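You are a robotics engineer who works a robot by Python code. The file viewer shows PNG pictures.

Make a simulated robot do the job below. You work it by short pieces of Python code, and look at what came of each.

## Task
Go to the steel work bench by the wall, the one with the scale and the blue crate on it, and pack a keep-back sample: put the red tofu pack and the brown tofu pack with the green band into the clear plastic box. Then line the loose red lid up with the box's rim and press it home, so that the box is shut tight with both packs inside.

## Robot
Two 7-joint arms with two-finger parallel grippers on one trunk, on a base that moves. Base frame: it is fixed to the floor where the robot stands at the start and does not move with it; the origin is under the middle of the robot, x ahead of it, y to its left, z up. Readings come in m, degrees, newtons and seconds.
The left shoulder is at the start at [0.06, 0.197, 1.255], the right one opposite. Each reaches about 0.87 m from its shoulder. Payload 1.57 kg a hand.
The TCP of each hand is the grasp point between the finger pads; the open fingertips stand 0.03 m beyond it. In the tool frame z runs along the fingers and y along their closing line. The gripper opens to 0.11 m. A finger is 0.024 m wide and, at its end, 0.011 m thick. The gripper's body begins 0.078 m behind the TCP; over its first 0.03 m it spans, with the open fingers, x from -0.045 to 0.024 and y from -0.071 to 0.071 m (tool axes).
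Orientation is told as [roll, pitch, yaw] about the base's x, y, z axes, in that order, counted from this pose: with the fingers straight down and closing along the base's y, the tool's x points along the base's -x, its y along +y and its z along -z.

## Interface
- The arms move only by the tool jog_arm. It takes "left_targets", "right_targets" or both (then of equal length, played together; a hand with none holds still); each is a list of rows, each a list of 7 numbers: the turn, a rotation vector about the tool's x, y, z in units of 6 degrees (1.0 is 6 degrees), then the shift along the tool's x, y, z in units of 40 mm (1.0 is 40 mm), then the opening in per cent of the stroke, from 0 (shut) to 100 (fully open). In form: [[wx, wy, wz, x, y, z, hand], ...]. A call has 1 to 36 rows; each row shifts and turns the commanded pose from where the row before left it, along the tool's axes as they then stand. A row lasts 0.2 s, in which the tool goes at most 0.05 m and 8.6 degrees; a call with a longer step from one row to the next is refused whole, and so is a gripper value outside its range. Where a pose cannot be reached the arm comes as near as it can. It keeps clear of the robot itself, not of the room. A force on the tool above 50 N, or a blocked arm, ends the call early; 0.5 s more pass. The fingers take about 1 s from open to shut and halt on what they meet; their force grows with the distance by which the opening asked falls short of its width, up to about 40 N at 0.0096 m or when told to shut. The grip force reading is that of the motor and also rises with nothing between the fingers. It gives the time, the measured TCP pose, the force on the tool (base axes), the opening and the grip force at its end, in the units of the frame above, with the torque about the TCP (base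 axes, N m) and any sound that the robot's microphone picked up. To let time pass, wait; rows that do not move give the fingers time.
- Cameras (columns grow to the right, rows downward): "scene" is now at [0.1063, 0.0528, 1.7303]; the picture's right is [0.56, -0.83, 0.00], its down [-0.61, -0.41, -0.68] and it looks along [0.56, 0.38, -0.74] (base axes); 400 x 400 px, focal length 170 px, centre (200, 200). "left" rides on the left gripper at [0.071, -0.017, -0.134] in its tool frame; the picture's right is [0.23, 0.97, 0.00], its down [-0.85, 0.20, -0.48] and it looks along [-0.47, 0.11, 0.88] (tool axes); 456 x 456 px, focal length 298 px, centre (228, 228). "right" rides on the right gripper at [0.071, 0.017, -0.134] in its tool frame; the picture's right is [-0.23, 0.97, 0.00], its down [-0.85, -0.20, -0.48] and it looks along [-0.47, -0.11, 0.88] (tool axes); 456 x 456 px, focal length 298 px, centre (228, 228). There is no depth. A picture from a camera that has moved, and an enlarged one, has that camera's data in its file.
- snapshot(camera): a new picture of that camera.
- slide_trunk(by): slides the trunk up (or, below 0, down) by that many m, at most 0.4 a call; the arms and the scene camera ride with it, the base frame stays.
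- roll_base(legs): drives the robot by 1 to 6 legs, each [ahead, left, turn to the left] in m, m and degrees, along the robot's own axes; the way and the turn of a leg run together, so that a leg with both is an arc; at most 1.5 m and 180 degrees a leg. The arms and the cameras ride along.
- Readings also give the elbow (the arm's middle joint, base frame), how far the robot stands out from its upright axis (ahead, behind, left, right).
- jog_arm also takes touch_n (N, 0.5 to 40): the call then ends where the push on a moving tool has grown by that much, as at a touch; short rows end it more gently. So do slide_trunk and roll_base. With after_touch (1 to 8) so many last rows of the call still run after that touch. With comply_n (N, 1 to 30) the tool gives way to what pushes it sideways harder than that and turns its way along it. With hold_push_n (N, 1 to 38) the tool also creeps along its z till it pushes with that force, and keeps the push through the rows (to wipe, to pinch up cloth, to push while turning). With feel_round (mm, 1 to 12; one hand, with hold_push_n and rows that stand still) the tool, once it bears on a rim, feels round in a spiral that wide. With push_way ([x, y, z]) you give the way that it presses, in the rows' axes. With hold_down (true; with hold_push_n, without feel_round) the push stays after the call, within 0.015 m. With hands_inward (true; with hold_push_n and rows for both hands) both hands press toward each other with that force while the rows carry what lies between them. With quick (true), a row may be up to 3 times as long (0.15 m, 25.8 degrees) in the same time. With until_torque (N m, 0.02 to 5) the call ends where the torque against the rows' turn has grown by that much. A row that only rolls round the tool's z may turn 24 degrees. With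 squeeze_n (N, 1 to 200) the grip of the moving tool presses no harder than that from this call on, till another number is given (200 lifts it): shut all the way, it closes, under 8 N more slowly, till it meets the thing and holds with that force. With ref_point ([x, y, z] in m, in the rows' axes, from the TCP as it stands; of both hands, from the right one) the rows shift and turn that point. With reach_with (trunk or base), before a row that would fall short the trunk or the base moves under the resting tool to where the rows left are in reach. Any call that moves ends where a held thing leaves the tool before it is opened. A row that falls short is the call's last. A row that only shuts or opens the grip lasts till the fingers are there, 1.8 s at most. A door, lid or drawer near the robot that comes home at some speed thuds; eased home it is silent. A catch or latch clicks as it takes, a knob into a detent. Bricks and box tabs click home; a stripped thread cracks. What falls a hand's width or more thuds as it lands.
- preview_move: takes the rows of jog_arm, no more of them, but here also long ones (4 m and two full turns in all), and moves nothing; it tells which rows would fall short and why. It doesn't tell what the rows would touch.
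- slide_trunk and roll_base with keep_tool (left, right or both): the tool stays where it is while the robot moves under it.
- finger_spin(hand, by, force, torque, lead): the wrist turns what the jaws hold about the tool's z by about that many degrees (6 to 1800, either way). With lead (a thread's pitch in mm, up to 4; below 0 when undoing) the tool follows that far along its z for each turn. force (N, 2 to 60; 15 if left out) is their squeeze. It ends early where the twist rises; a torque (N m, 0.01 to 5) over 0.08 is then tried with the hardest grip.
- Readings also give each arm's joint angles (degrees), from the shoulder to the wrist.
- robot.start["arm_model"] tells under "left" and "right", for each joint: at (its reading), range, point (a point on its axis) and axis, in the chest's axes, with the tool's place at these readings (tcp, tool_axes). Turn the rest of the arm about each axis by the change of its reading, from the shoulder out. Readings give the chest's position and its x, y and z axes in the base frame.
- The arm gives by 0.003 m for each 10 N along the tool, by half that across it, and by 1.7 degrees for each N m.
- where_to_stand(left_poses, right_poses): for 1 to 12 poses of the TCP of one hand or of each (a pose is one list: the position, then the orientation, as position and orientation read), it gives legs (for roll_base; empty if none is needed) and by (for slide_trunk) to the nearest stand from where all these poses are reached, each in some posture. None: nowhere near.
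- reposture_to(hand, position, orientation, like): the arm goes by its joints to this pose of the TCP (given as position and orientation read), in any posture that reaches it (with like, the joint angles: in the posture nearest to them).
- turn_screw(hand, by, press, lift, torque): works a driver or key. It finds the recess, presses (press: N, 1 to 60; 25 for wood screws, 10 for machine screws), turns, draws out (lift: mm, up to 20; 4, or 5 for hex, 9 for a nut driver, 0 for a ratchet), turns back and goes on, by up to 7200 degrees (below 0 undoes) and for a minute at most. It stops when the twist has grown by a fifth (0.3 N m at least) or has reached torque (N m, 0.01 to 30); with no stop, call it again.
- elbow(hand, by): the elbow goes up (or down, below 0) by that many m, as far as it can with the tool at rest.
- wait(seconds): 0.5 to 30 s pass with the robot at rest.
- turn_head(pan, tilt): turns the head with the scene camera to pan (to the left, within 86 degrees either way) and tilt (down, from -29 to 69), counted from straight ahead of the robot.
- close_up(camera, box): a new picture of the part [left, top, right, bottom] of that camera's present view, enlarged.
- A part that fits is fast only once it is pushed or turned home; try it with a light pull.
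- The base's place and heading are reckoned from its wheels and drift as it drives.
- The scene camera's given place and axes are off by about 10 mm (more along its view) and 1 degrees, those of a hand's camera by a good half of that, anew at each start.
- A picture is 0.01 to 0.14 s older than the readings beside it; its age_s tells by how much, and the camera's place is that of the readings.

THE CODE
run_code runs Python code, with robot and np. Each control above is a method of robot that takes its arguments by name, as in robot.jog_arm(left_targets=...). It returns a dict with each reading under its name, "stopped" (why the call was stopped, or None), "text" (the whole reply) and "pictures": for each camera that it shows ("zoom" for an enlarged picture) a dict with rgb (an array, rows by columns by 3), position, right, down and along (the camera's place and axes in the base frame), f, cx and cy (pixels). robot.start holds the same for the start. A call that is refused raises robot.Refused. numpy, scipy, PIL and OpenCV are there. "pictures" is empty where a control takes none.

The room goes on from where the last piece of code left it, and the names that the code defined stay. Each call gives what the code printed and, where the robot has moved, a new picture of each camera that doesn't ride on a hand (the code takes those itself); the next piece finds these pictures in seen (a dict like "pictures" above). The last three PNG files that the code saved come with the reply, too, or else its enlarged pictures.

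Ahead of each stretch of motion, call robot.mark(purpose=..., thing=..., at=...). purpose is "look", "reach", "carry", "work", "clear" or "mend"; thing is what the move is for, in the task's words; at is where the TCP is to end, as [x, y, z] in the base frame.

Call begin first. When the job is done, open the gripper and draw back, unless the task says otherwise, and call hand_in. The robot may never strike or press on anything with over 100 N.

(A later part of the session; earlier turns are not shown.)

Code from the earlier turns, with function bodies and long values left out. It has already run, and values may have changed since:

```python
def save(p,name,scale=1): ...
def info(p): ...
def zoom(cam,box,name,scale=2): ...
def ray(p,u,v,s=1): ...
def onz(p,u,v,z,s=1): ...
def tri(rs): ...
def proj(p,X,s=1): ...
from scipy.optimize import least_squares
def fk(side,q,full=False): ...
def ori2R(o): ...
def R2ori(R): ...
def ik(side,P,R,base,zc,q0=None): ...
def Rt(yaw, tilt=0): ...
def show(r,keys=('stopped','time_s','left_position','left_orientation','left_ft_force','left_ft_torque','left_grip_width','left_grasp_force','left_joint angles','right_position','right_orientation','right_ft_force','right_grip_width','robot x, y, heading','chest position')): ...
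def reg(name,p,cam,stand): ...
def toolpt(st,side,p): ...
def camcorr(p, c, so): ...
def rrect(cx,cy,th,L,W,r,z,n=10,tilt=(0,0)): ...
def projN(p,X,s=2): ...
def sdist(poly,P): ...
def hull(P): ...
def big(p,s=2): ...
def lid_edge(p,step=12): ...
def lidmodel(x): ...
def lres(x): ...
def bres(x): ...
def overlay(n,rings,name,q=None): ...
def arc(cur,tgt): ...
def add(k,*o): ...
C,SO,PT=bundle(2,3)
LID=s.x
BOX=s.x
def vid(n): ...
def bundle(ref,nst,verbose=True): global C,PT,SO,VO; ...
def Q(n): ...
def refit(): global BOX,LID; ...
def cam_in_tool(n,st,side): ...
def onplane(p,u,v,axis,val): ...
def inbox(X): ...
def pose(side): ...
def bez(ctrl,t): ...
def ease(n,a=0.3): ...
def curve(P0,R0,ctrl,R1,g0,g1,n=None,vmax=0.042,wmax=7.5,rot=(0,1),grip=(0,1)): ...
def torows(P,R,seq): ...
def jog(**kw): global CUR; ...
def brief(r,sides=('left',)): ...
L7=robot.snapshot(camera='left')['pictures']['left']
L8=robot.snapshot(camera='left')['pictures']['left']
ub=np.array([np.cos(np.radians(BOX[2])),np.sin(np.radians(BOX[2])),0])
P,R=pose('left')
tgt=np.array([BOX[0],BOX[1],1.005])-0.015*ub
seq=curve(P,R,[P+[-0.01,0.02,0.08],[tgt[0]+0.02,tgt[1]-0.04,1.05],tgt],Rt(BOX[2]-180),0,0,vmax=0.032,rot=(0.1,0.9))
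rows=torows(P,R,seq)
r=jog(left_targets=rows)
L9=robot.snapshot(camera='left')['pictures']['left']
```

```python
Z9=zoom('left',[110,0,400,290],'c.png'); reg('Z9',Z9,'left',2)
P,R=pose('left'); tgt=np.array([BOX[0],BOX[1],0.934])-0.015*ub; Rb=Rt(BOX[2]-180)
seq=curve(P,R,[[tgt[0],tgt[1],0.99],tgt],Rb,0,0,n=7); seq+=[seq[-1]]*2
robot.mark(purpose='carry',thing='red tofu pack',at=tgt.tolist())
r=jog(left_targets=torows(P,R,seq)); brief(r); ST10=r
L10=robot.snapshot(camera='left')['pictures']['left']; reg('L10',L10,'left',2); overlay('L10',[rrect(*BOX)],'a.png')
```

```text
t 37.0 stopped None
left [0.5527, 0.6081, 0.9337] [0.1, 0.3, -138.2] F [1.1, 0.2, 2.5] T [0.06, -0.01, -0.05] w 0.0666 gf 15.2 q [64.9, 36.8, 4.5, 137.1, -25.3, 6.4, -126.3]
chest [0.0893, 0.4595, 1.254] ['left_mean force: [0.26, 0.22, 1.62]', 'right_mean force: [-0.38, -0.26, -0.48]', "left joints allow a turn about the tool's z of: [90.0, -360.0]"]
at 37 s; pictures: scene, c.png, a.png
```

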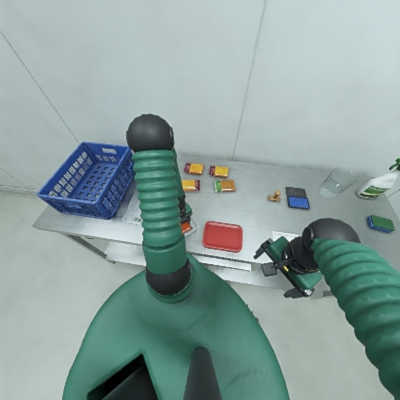

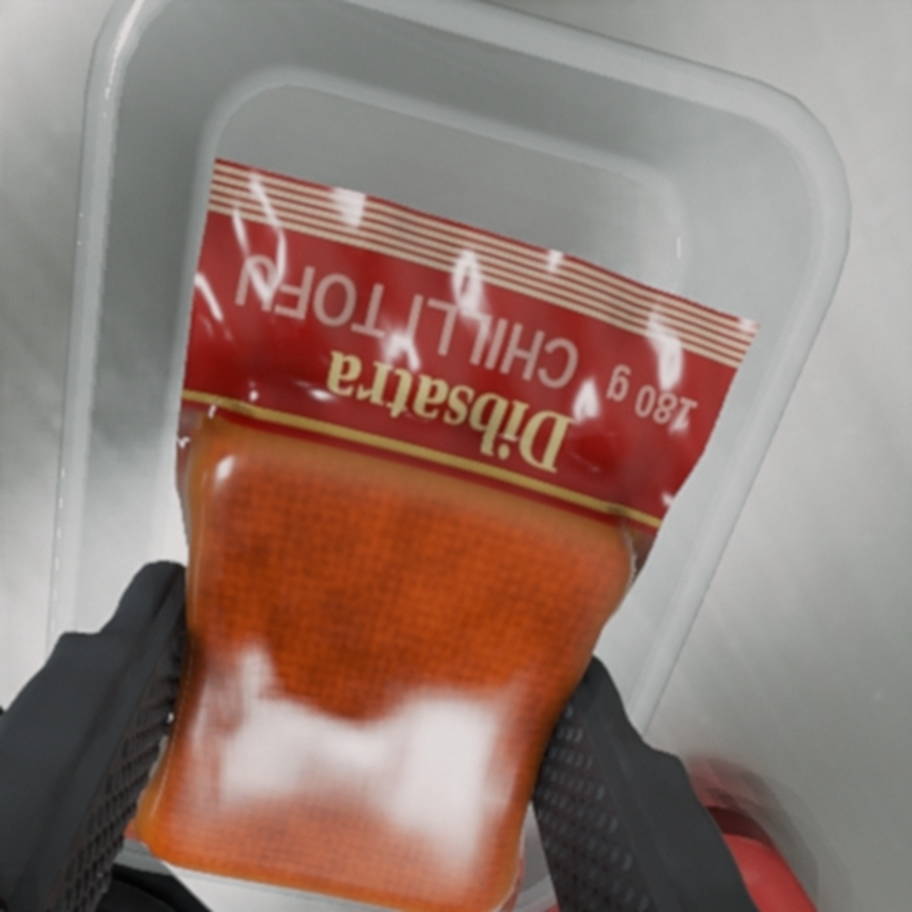

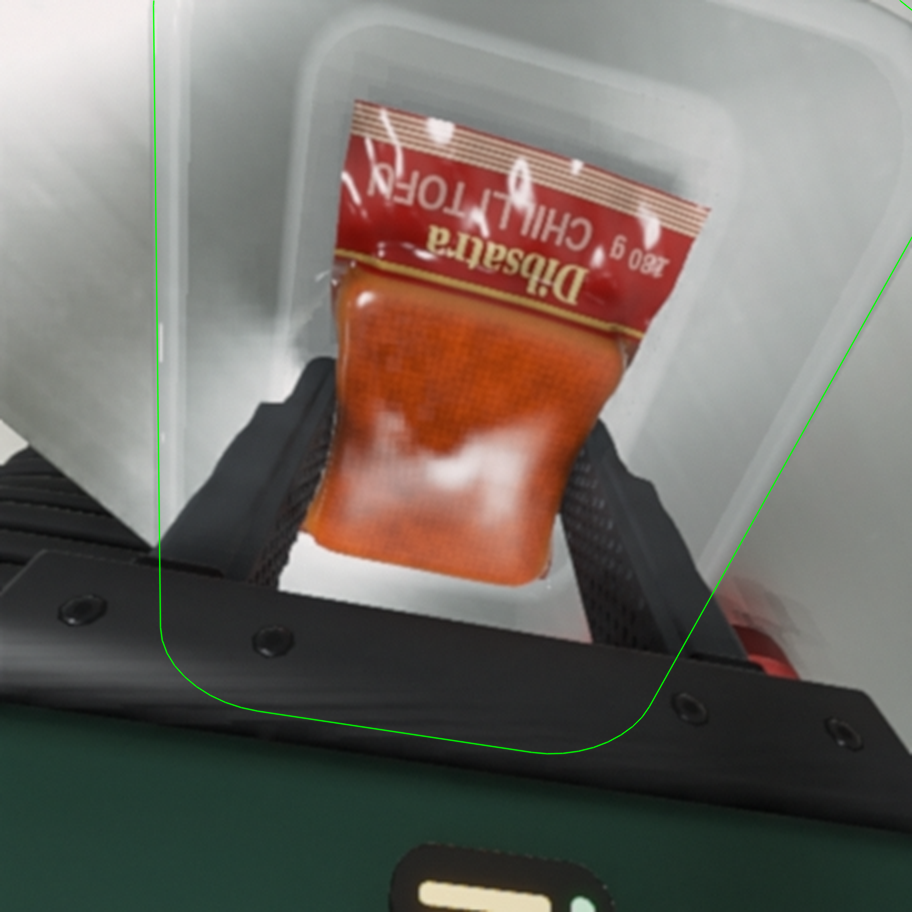

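```python
P,R=pose('left'); top=np.array([P[0],P[1],1.015])
seq=[(P+[0,0,0.0005],R,76)]*2+curve(P+[0,0,0.0005],R,[top],R,76,80,n=6,grip=(0,0.2))
robot.mark(purpose='clear',thing='red tofu pack',at=top.tolist())
r=jog(left_targets=torows(P,R,seq)); brief(r); ST11=r
L11=robot.snapshot(camera='left')['pictures']['left']; reg('L11',L11,'left',2); overlay('L11',[rrect(*BOX)],'a.png')
P,R=pose('left'); G=np.array([0.853,0.3987,0.9305])
for tilt in (0,8):
    Rg=Rt(-78,tilt)
    seq=curve(P,R,[P+[0.04,-0.03,0.05],G+[0,0,0.13],G+[0,0,0.06]],Rg,80,88)+[(G,Rg,88)]
    print(tilt,robot.preview_move(left_targets=torows(P,R,seq))['text'], ik('left',G,Rg,(0.0893,0.457,-47.8),1.2537))
```

```text
t 39.3 stopped None
left [0.5547, 0.6098, 1.0139] [-0.1, 0.1, -138.3] F [0.0, 0.0, -1.9] T [-0.02, 0.01, 0.01] w 0.0856 gf 0.0 q [78.3, 21.1, 18.9, 138.8, -18.5, 22.0, -133.6]
chest [0.0898, 0.4597, 1.2539] ["left joints allow a turn about the tool's z of: [80.0, -360.0]"]
0 every row is in reach (array([ 34.3156,  76.6139,   1.8805,  42.615 ,  -2.0605,  60.897 ,
       -63.0716]), np.float64(0.0006367471857090332), np.float64(9.478886689120194e-05))
8 every row is in reach (array([ 39.5134,  72.8808,   6.6738,  51.2292,   1.3183,  53.0884,
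       -68.6581]), np.float64(0.00041971773400296725), np.float64(5.9088995115748214e-05))
at 39 s; pictures: scene, a.png
```

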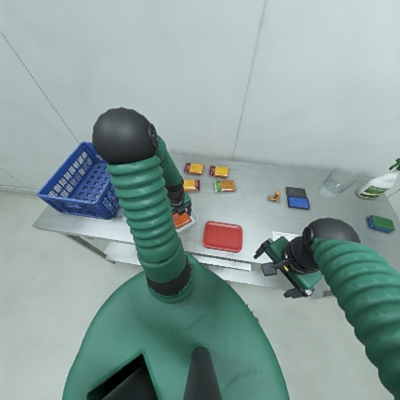

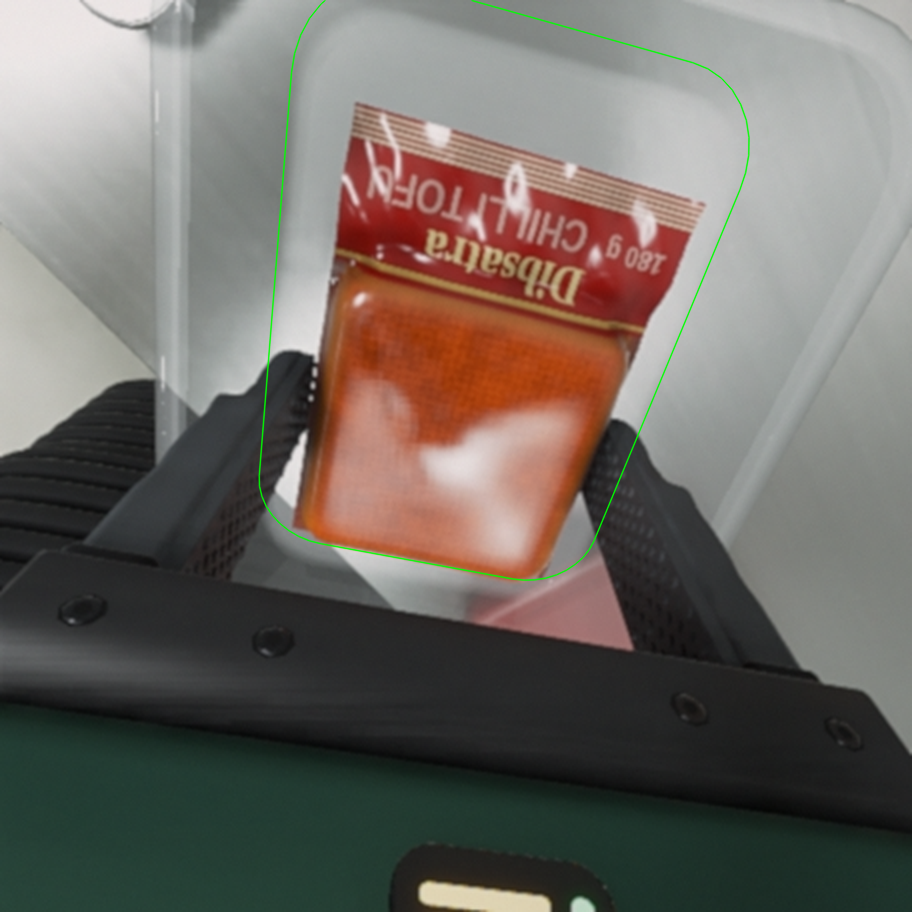

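```python
P,R=pose('left'); tgt=np.array([BOX[0],BOX[1],0.9355])-0.015*ub
seq=curve(P,R,[tgt],Rb,80,80,n=9); seq+=[seq[-1]]*2
robot.mark(purpose='mend',thing='clear plastic box',at=tgt.tolist())
r=jog(left_targets=torows(P,R,seq)); brief(r); ST12=r
L12=robot.snapshot(camera='left')['pictures']['left']; reg('L12',L12,'left',2); overlay('L12',[rrect(*BOX)],'a.png')
```

```text
t 41.6 stopped None
left [0.552, 0.6057, 0.9359] [-0.1, -0.1, -137.8] F [-0.2, 0.5, 2.3] T [-0.03, 0.03, 0.02] w 0.0856 gf 0.0 q [65.6, 36.5, 5.6, 137.0, -26.8, 7.5, -124.2]
chest [0.0892, 0.4593, 1.254] ['left_mean force: [-0.41, -0.79, 2.16]', 'right_mean force: [0.43, 0.32, 0.34]', "left joints allow a turn about the tool's z of: [90.0, -360.0]"]
at 42 s; pictures: scene, a.png
```

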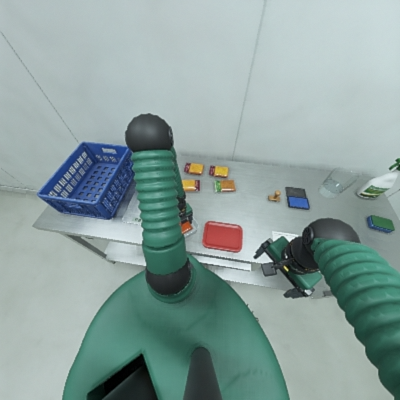

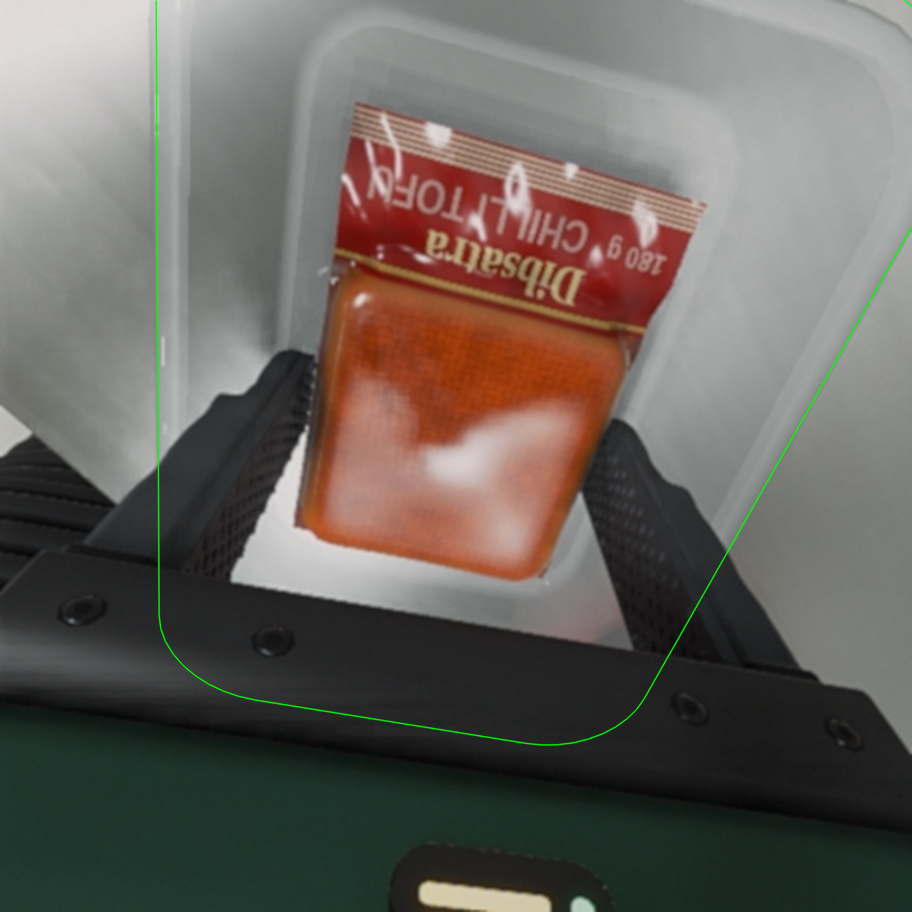

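```python
P,R=pose('left')
seq=[(P,R,74.5)]*3+curve(P,R,[P+[0,0,0.02]],R,74.5,74.5,n=4); seq+=[seq[-1]]*2
robot.mark(purpose='clear',thing='red tofu pack',at=[float(P[0]),float(P[1]),1.01])
r=jog(left_targets=torows(P,R,seq)); brief(r); ST13=r
L13=robot.snapshot(camera='left')['pictures']['left']; reg('L13',L13,'left',2); overlay('L13',[rrect(*BOX)],'a.png')
```

```text
t 44.4 stopped None
left [0.5535, 0.6054, 0.9553] [-0.3, -0.2, -137.7] F [0.0, -0.3, 1.0] T [0.01, -0.02, 0.06] w 0.0815 gf 0.1 q [68.7, 32.6, 9.0, 137.8, -26.0, 11.2, -125.2]
chest [0.0895, 0.4596, 1.2539] ['left_mean force: [0.38, 0.03, 0.0]', 'right_mean force: [0.0, -0.17, -0.34]', "left joints allow a turn about the tool's z of: [90.0, -360.0]"]
at 44 s; pictures: scene, a.png
```

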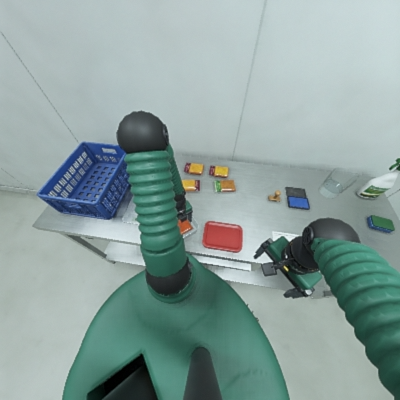

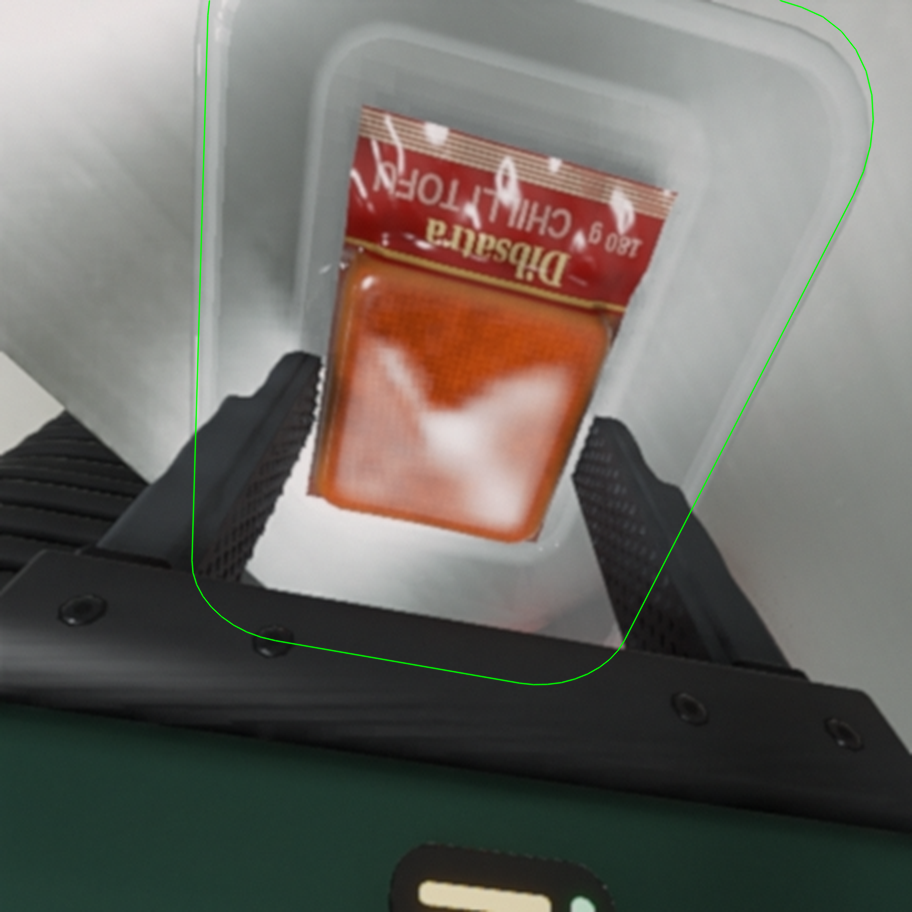

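```python
P,R=pose('left'); Rg=Rt(-78); tgt=G+[0,0,0.055]
seq=curve(P,R,[P+[0,0,0.13],P+[0,0,0.13],G+[-0.05,0.035,0.13],G+[0,0,0.12],tgt],Rg,74.5,88,vmax=0.042,rot=(0.15,0.9),grip=(0.3,0.6))
print(np.array([s[0] for s in seq]))
rows=torows(P,R,seq); pv=robot.preview_move(left_targets=rows)['text']; print(pv)
if pv.startswith('every'):
    robot.mark(purpose='reach',thing='brown tofu pack with the green band',at=G.tolist())
    r=jog(left_targets=rows); brief(r); ST14=r
    L14=robot.snapshot(camera='left')['pictures']['left']; reg('L14',L14,'left',2); save(L14,'a.png',2)
    print([(k,proj(Q('L14'),PT[k],2).round()) for k in ('GP1','GP2','GP3','GP4','Y1','Y2')])
    Z14s=zoom('scene',[140,180,220,260],'b.png'); reg('Z14s',Z14s,'scene',2)
```

```text
[[0.5535 0.6054 0.9619]
 [0.5536 0.6053 0.9778]
 [0.5548 0.6045 1.0017]
 [0.5622 0.5994 1.0315]
 [0.5862 0.5829 1.0551]
 [0.6185 0.5606 1.064 ]
 [0.6516 0.5378 1.0662]
 [0.6848 0.5149 1.0651]
 [0.7179 0.4921 1.0619]
 [0.7508 0.4694 1.0568]
 [0.7834 0.4469 1.0495]
 [0.8137 0.4259 1.0391]
 [0.8367 0.41   1.0252]
 [0.8495 0.4011 1.0074]
 [0.8528 0.3989 0.9921]
 [0.853  0.3987 0.9855]]
every row is in reach
t 48.2 stopped None
left [0.8528, 0.3985, 0.9857] [0.3, -0.2, -78.1] F [0.1, 0.2, -0.5] T [0.01, 0.01, 0.01] w 0.0968 gf 0.0 q [37.6, 67.6, 9.1, 49.9, -9.6, 62.7, -59.8]
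chest [0.091, 0.4572, 1.2541] ["left joints allow a turn about the tool's z of: [120.0, -250.0]"]
[('GP1', array([333., 449.])), ('GP2', array([377., 112.])), ('GP3', array([642., 181.])), ('GP4', array([533., 485.])), ('Y1', array([611., 426.])), ('Y2', array([778., 500.]))]
at 48 s; pictures: scene, a.png, b.png
```

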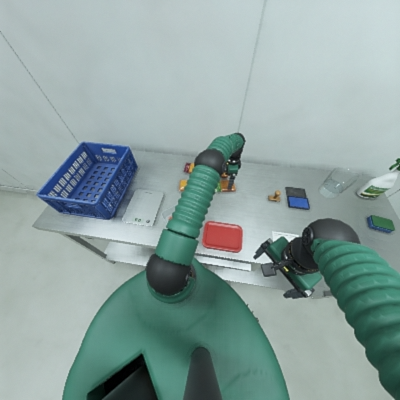

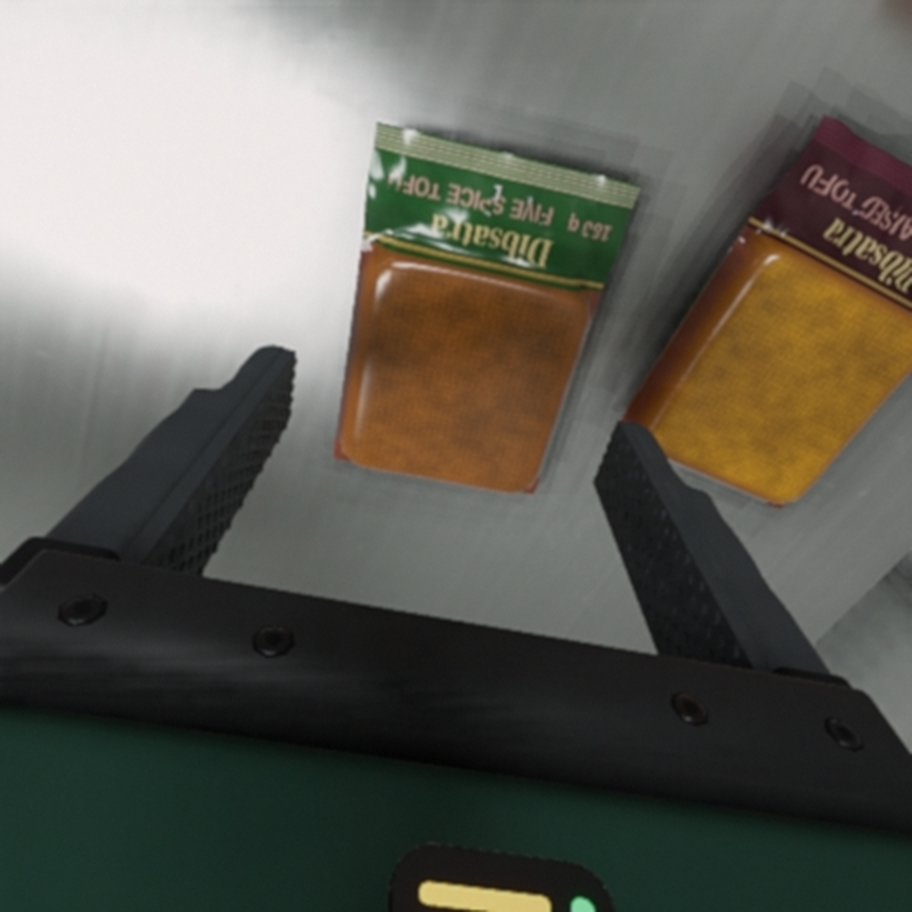

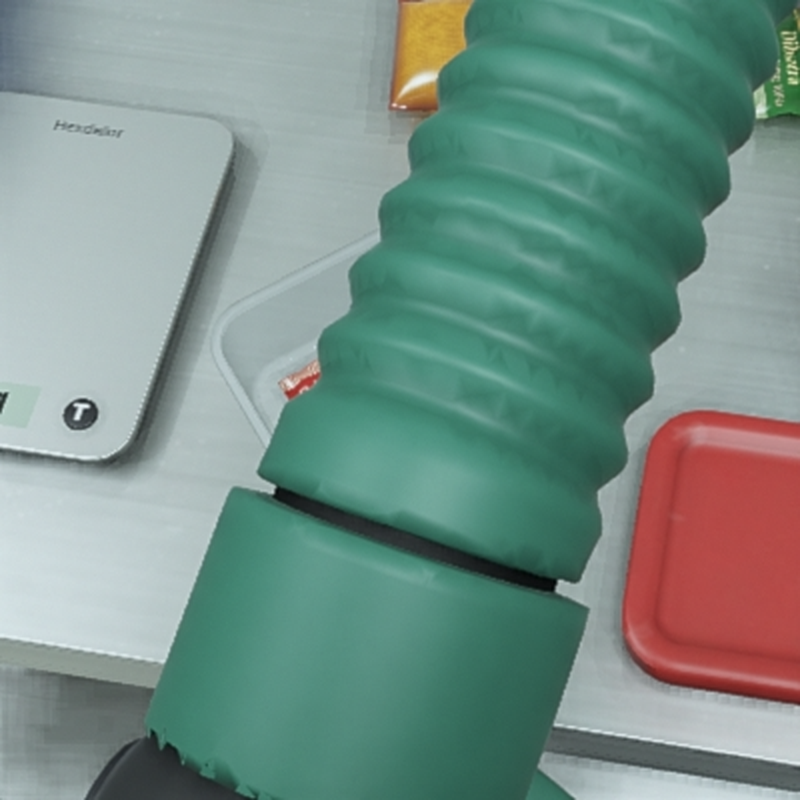

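```python
q=Q('L14'); cs=np.array([onz(q,u,v,0.911,2) for u,v in [(335,456),(377,123),(640,188),(534,492)]]); print(cs)
e0=(cs[0]+cs[3])/2; e1=(cs[1]+cs[2])/2; d=(e1-e0)/np.linalg.norm(e1-e0); hd=np.degrees(np.arctan2(d[1],d[0])); G=e0+0.0455*d; G[2]=0.9312; print(G,hd)
print('yellow',onz(q,625,415,0.911,2),'finger outer',G+0.059*np.array([d[1],-d[0],0]))
if np.linalg.norm(G[:2]-[0.853,0.3987])<0.006:
    Rg=Rt(hd-180); P,R=pose('left')
    seq=curve(P,R,[[G[0],G[1],0.97],G],Rg,88,86,n=6); seq+=[(G,Rg,0)]
    robot.mark(purpose='reach',thing='brown tofu pack with the green band',at=G.tolist())
    r=jog(left_targets=torows(P,R,seq),squeeze_n=18); brief(r)
    if r['left_grasp_force']<13.5:
        r=robot.wait(seconds=float(np.clip((14-r['left_grasp_force'])/6,0.5,2.0))); CUR=r; brief(r)
    L15=robot.snapshot(camera='left')['pictures']['left']; reg('L15',L15,'left',2); save(L15,'a.png',2)
```

```text
[[0.8243 0.3444 0.911 ]
 [0.7974 0.4595 0.911 ]
 [0.8801 0.478  0.911 ]
 [0.9043 0.3629 0.911 ]]
[0.8544 0.3981 0.9312] 102.50471742859011
yellow [0.9192 0.4083 0.911 ] finger outer [0.912  0.4109 0.9312]
t 51.7 stopped None
left [0.8543, 0.3978, 0.9331] [-0.1, 0.3, -77.1] F [-0.1, 0.5, 0.3] T [0.03, 0.05, -0.01] w 0.0692 gf 10.7 q [36.9, 75.5, 8.5, 44.1, -9.6, 61.0, -59.1]
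chest [0.0909, 0.4572, 1.2541] ["left joints allow a turn about the tool's z of: [120.0, -250.0]"]
t 52.3 stopped None
left [0.8538, 0.3977, 0.9332] [-0.3, -0.1, -77.1] F [0.7, 0.0, 0.4] T [0.0, -0.04, 0.01] w 0.0675 gf 13.1 q [37.1, 75.2, 8.7, 44.7, -9.4, 60.7, -59.4]
chest [0.091, 0.4571, 1.2541] ['left_mean force: [0.11, -0.01, 0.55]', 'right_mean force: [0.06, 0.01, -0.03]']
at 53 s; pictures: scene, a.png
```

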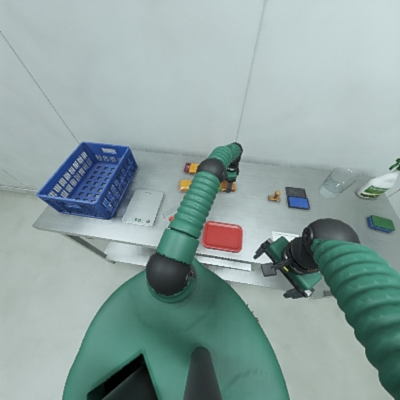

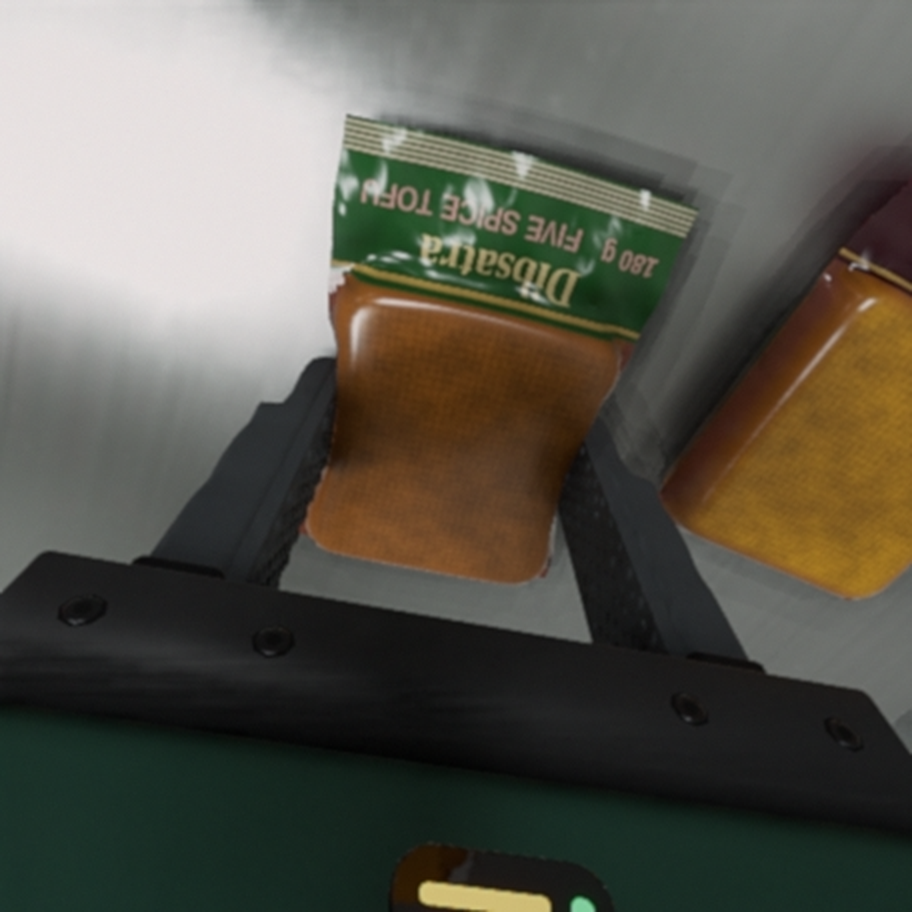

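```python
P,R=pose('left'); tgt=P+[0,0,0.025]
seq=curve(P,R,[tgt],R,0,0,n=5); seq+=[seq[-1]]*2
robot.mark(purpose='carry',thing='brown tofu pack with the green band',at=[0.553,0.606,0.958])
r=jog(left_targets=torows(P,R,seq)); brief(r)
L16=robot.snapshot(camera='left')['pictures']['left']; reg('L16',L16,'left',2); save(L16,'a.png',2)
```

```text
t 55.7 stopped None
left [0.8539, 0.3986, 0.9589] [-0.2, 0.0, -77.1] F [0.4, -0.3, -1.1] T [-0.05, -0.03, 0.0] w 0.0661 gf 14.6 q [37.2, 71.7, 8.7, 46.7, -9.3, 62.1, -59.2]
chest [0.0914, 0.4571, 1.2541] ['left_mean force: [0.2, -0.15, -1.82]', 'right_mean force: [0.16, -0.02, -0.06]', "left joints allow a turn about the tool's z of: [120.0, -250.0]"]
at 57 s; pictures: scene, a.png
```

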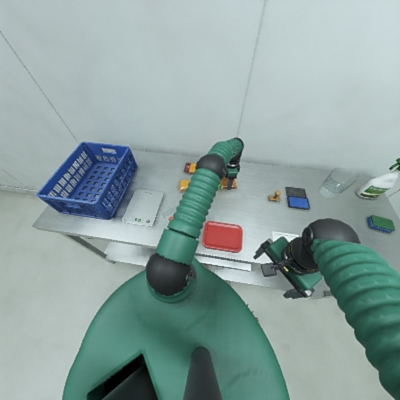

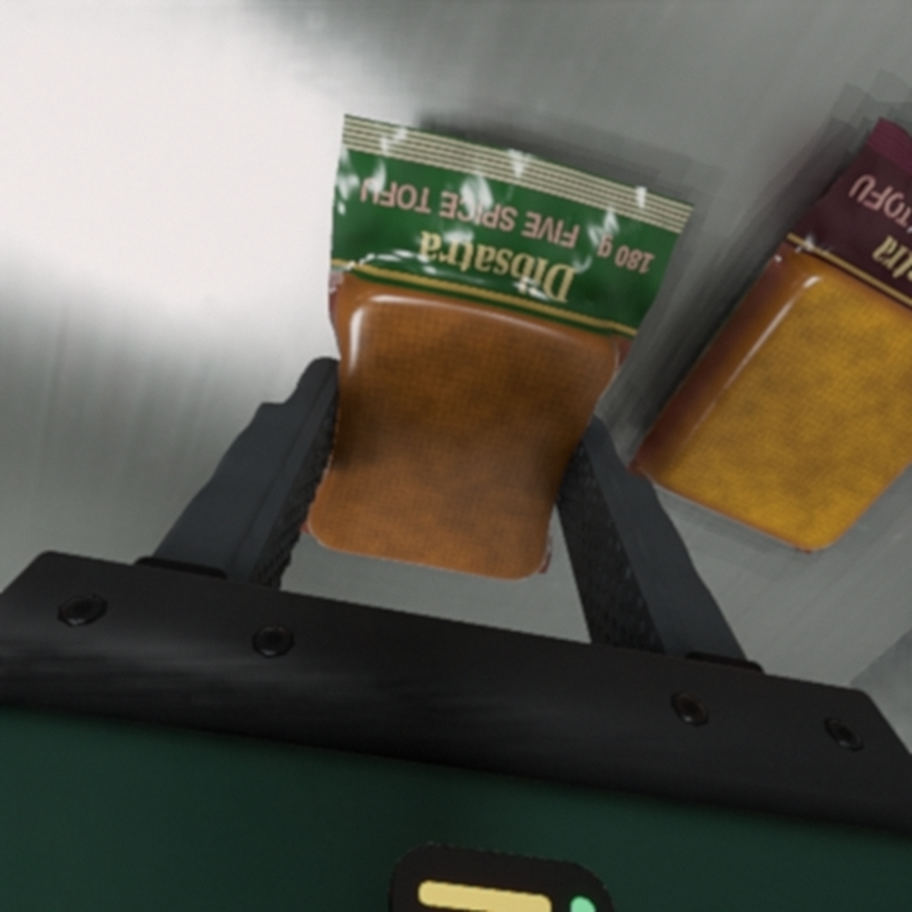

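```python
P,R=pose('left'); tgt=np.array([BOX[0],BOX[1],1.008])-0.0165*ub
seq=curve(P,R,[P+[-0.02,0.015,0.08],[tgt[0]+0.05,tgt[1]-0.035,1.06],tgt],Rt(BOX[2]-180),0,0,vmax=0.033,rot=(0.1,0.9)); rows=torows(P,R,seq)
r=jog(left_targets=rows); brief(r); ST17=r; print(tgt,len(rows))
L17=robot.snapshot(camera='left')['pictures']['left']; reg('L17',L17,'left',2); overlay('L17',[rrect(*BOX)],'a.png')
Z17=zoom('scene',[150,185,220,255],'b.png'); reg('Z17',Z17,'scene',2)
```

```text
t 63.0 stopped None
left [0.5517, 0.6075, 1.0062] [-0.2, 0.2, -138.0] F [0.0, -0.6, -2.4] T [-0.01, 0.01, 0.0] w 0.0657 gf 14.9 q [78.8, 22.5, 19.9, 139.3, -22.9, 20.6, -128.8]
chest [0.0907, 0.4579, 1.2536] ["left joints allow a turn about the tool's z of: [80.0, -360.0]"]
[0.552  0.6063 1.008 ] 17
at 65 s; pictures: scene, a.png, b.png
```

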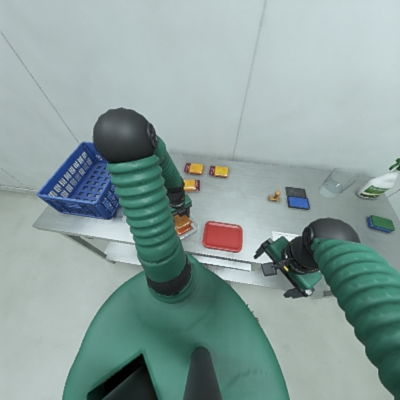

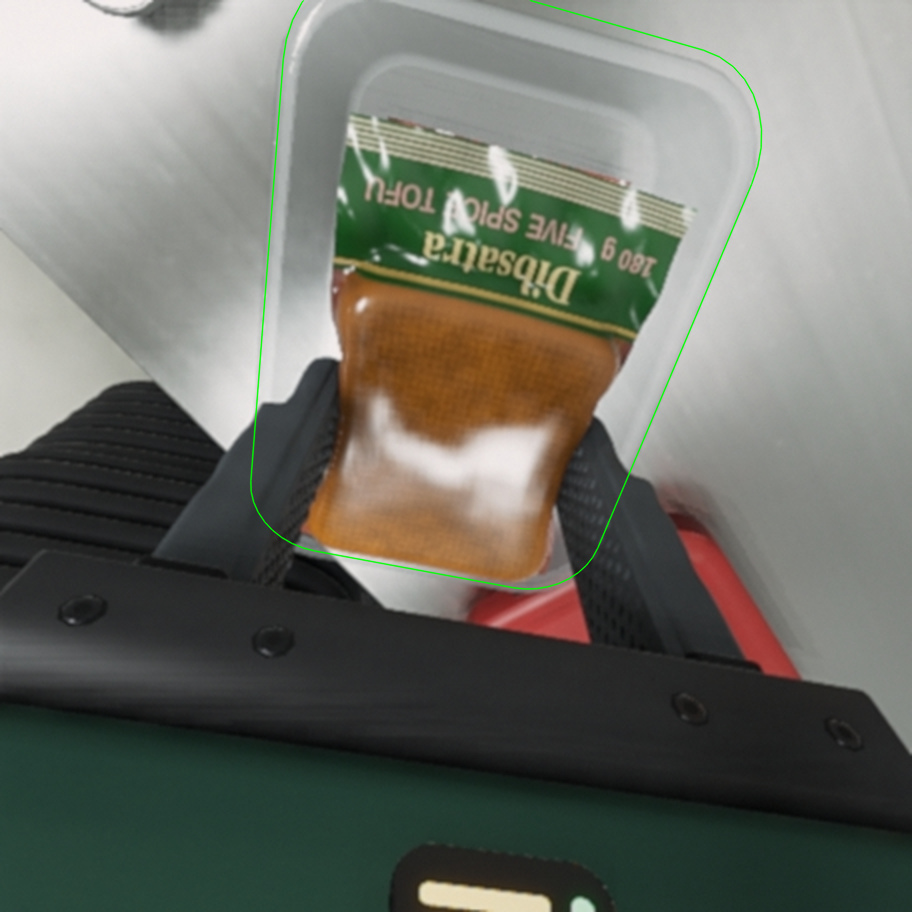

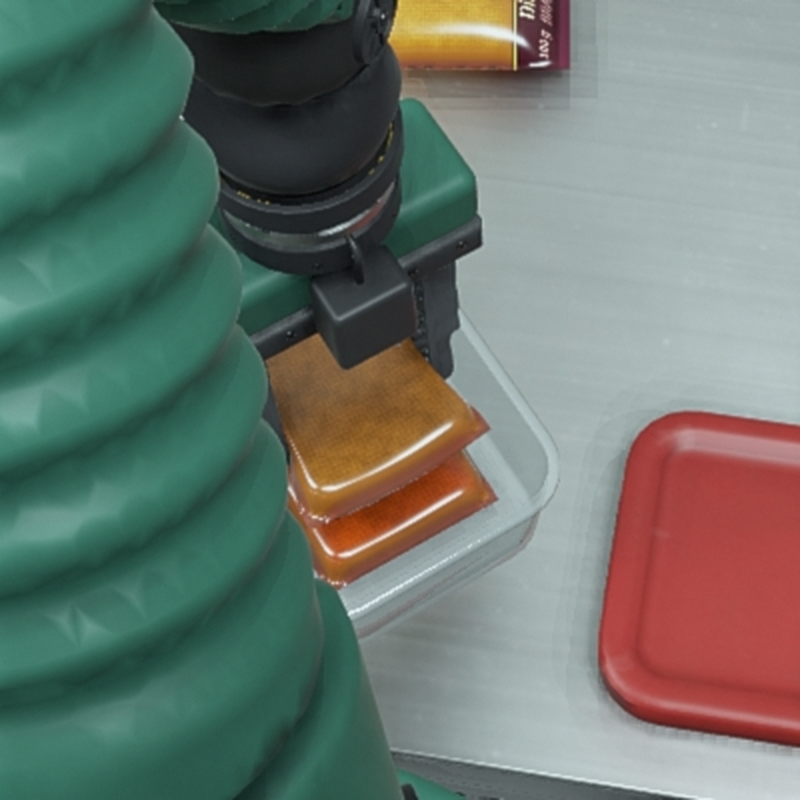

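```python
P,R=pose('left'); tgt=np.array([BOX[0],BOX[1],0.960])-0.017*ub
seq=curve(P,R,[tgt],Rb,0,0,n=6); seq+=[seq[-1]]*2
robot.mark(purpose='carry',thing='brown tofu pack with the green band',at=tgt.tolist())
r=jog(left_targets=torows(P,R,seq)); brief(r); ST18=r
L18=robot.snapshot(camera='left')['pictures']['left']; reg('L18',L18,'left',2); overlay('L18',[rrect(*BOX)],'a.png')
Z18=zoom('scene',[150,185,220,255],'b.png'); reg('Z18',Z18,'scene',2)
```

```text
t 67.2 stopped None
left [0.5521, 0.605, 0.9619] [0.2, 0.0, -138.0] F [0.5, 0.1, 0.7] T [-0.01, 0.02, 0.0] w 0.0657 gf 15.7 q [71.0, 31.3, 11.3, 138.5, -28.8, 12.0, -123.2]
chest [0.0905, 0.4579, 1.2537] ['left_mean force: [0.36, 0.17, 0.41]', 'right_mean force: [0.54, -0.2, -0.1]', "left joints allow a turn about the tool's z of: [90.0, -360.0]"]
at 67 s; pictures: scene, a.png, b.png
```

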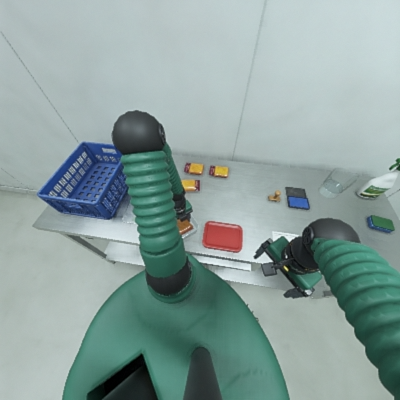

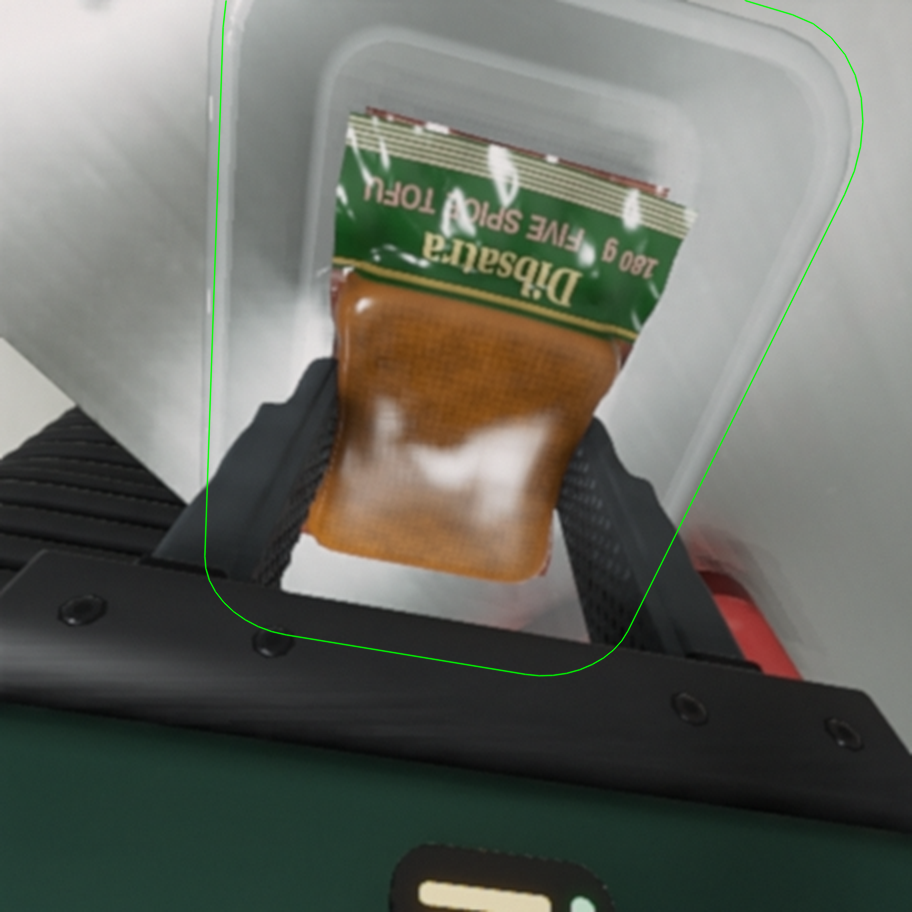

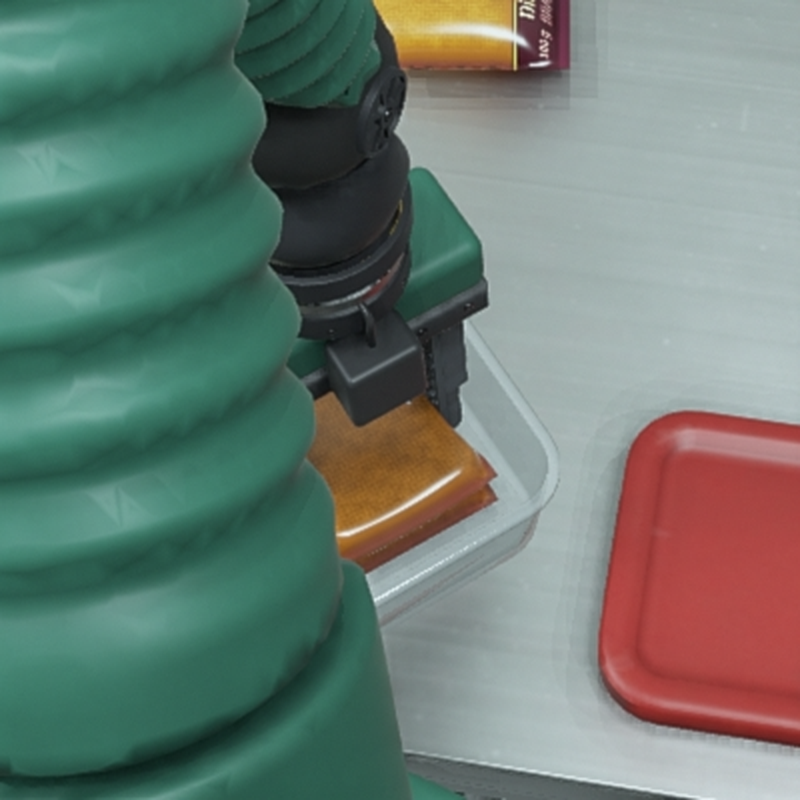

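```python
P,R=pose('left'); top=np.array([P[0],P[1],1.05])
seq=[(P,R,76.5)]*3+curve(P,R,[top],R,76.5,76.5,n=7)
robot.mark(purpose='clear',thing='brown tofu pack with the green band',at=top.tolist())
r=jog(left_targets=torows(P,R,seq)); brief(r); ST19=r
L19=robot.snapshot(camera='left')['pictures']['left']; reg('L19',L19,'left',2); overlay('L19',[rrect(*BOX)],'a.png')
Z19=zoom('left',[120,0,390,270],'b.png'); reg('Z19',Z19,'left',2)
Z19s=zoom('scene',[150,185,220,255],'c.png'); reg('Z19s',Z19s,'scene',2)
```

```text
t 69.8 stopped None
left [0.553, 0.6053, 1.0481] [0.2, 0.1, -138.1] F [0.2, 0.5, 0.5] T [0.02, -0.02, -0.02] w 0.0838 gf 0.1 q [86.7, 14.8, 28.1, 138.7, -14.4, 28.7, -136.7]
chest [0.0902, 0.4577, 1.2536] ["left joints allow a turn about the tool's z of: [80.0, -360.0]"]
at 70 s; pictures: scene, a.png, b.png, c.png
```

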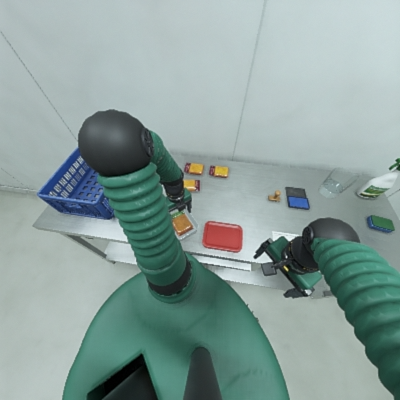

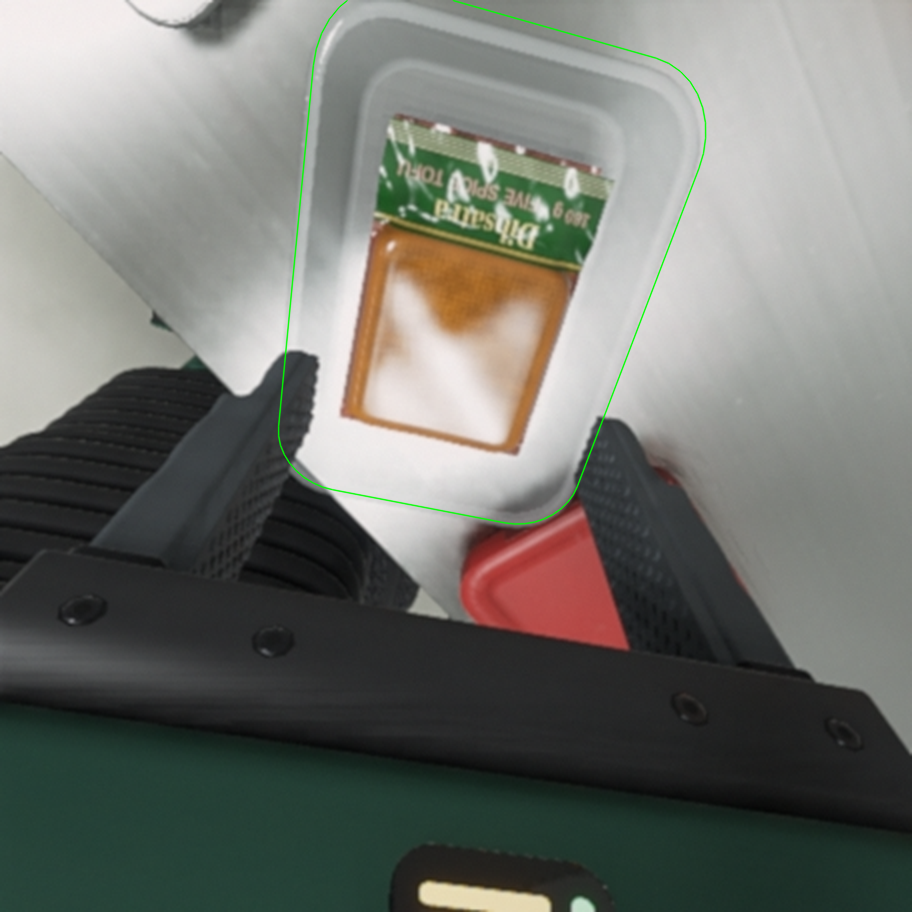

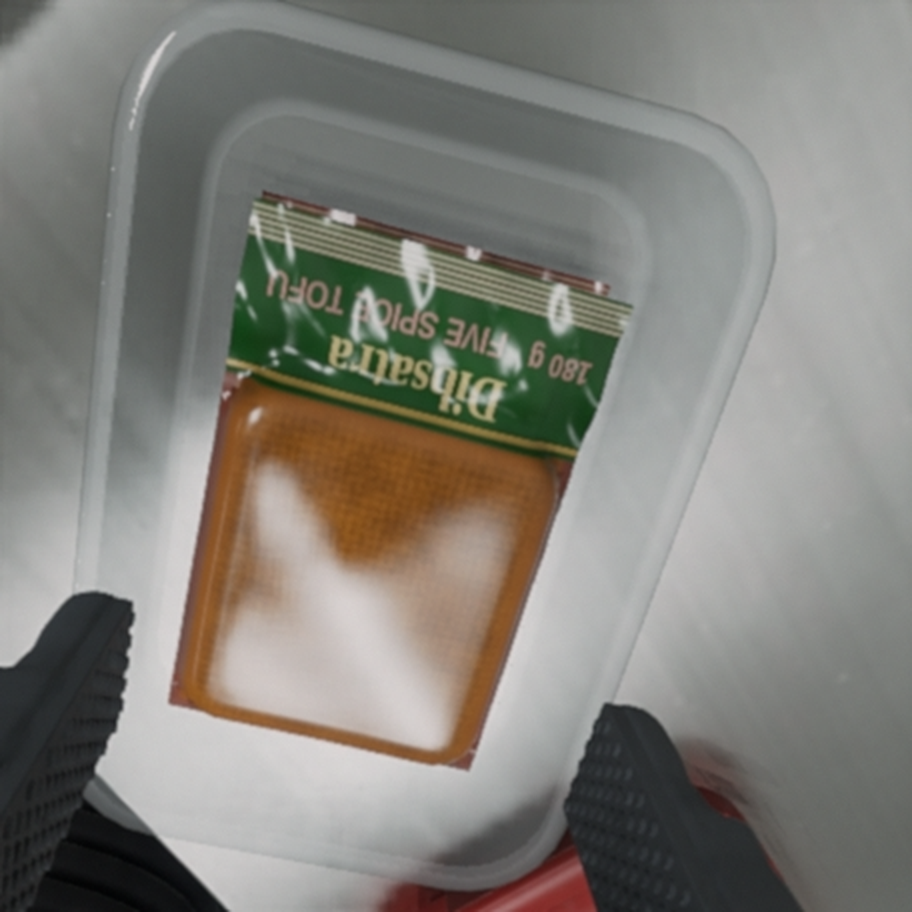

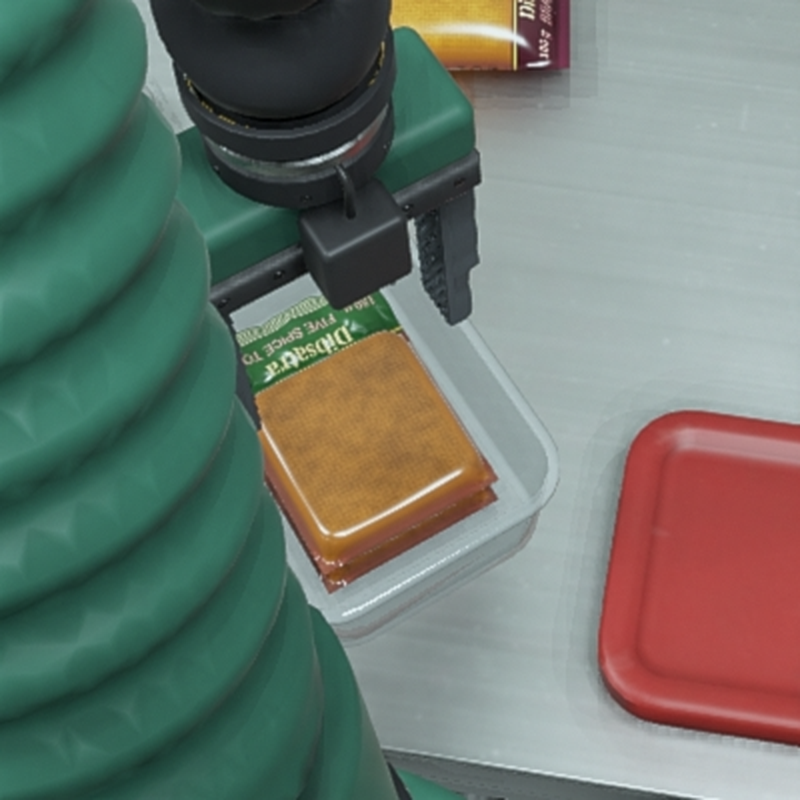

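```python
BE2={'Z19':[(76,580),(90,400),(107,200),(122,85),(150,33),(195,6),(300,8),(450,50),(600,93),(700,118),(745,150),(772,200),(775,260),(740,370),(690,505),(620,690),(555,852),(520,882),(470,890),(400,880),(150,832)],
 'Z19s':[(480,335),(520,395),(552,440),(559,470),(550,500),(525,522),(440,573),(370,615),(335,623)]}
def fitrim(BEx,x0,free=(0,1,2),w=None):
    def f(y):
        x=np.array(x0,float); x[list(free)]=y; M=rrect(*x); out=[]
        for n,P in BEx.items():
            q=Q(n); d=np.linalg.norm(q['position']-[x[0],x[1],x[6]]); out+=list(sdist(projN(q,M),np.array(P,float))/(2*q['f'])*d*1000*(w or {}).get(n,1))
        return np.array(out)
    s=least_squares(f,np.array(x0)[list(free)],loss='soft_l1',f_scale=0.5,x_scale=np.array([.01,.01,1,.01,.01,.01,.01])[list(free)]); x=np.array(x0,float); x[list(free)]=s.x
    return x,s.fun
print(BOX)
B2,e=fitrim({'Z19':BE2['Z19']},BOX); print(B2,e.round(1))
print(fitrim({'Z19':BE2['Z19']},BOX,(0,1,2,6))[0]); print(fitrim({'Z19s':BE2['Z19s']},BOX)[0])
Z19l=zoom('left',[220,225,310,315],'a.png'); reg('Z19l',Z19l,'left',2)
ul=np.array([np.cos(np.radians(LID[2])),np.sin(np.radians(LID[2])),0]); cl=np.array([LID[0],LID[1],0])
def both(seqL,seqR):
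    return dict(left_targets=torows(*pose('left'),seqL),right_targets=torows(*pose('right'),seqR))
off=LID[3]/2+0.012+0.006
tL=cl+off*ul+[0,0,1.0]; tR=cl-off*ul+[0,0,1.0]; RL=Rt(LID[2]-180); RR=Rt(LID[2])
PL,R_L=pose('left'); PR,R_R=pose('right')
n=24
sR=curve(PR,R_R,[tR+[-0.05,-0.02,0.15],tR+[0,0,0.08],tR],RR,100,54,n=n)
sL=curve(PL,R_L,[tL+[0,0,0.06],tL],RL,76.5,54,n=n)
kw=both(sL,sR); print(np.abs(np.array(kw['right_targets'])[:,:3]).max()*6)
print(robot.preview_move(**kw)['text'])
sL2=sL+[(tL-[0,0,0.066],RL,54),(tL,RL,54)]; sR2=sR+[(tR-[0,0,0.066],RR,54),(tR,RR,54)]
cb=np.array([B2[0],B2[1],0])
for s_ in np.linspace(0.2,1,5):
    th=LID[2]+(B2[2]-LID[2])*s_; u=np.array([np.cos(np.radians(th)),np.sin(np.radians(th)),0]); c_=cl+(cb-cl)*s_+[0,0,1.02]
    sL2.append((c_+0.106*u,Rt(th-180),54)); sR2.append((c_-0.106*u,Rt(th),54))
sL2.append((sL2[-1][0]-[0,0,0.05],sL2[-1][1],54)); sR2.append((sR2[-1][0]-[0,0,0.05],sR2[-1][1],54))
print(robot.preview_move(**both(sL2,sR2))['text'])
```

```text
[ 0.5642  0.6174 42.023   0.1833  0.132   0.0262  0.9542]
[ 0.5615  0.6157 42.6637  0.1833  0.132   0.0262  0.9542] [ 0.2  0.4  0.4  0.7  1.4  0.3 -0.  -0.4 -1.1 -0.3 -0.2  0.5  0.6  0.9
  0.8  0.4  0.3  0.6 -0.5 -0.6 -1. ]
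[ 0.5614  0.6156 42.5786  0.1833  0.132   0.0262  0.9551]
[ 0.563   0.6141 42.1362  0.1833  0.132   0.0262  0.9542]
7.866537530601578
every row is in reach
right hand would fall short: row 29, 30, 31, 32 (row 29: the arm would meet the robot's body; short by 0.017 m and 3.0 degrees; no clear posture reaches the last pose from here; it does with the base 0.0 m ahead and 0.2 to the left and the trunk moved by -0.3; with reach_with the robot looks for a place from which the rows are in reach)
at 70 s; pictures: scene, a.png
```

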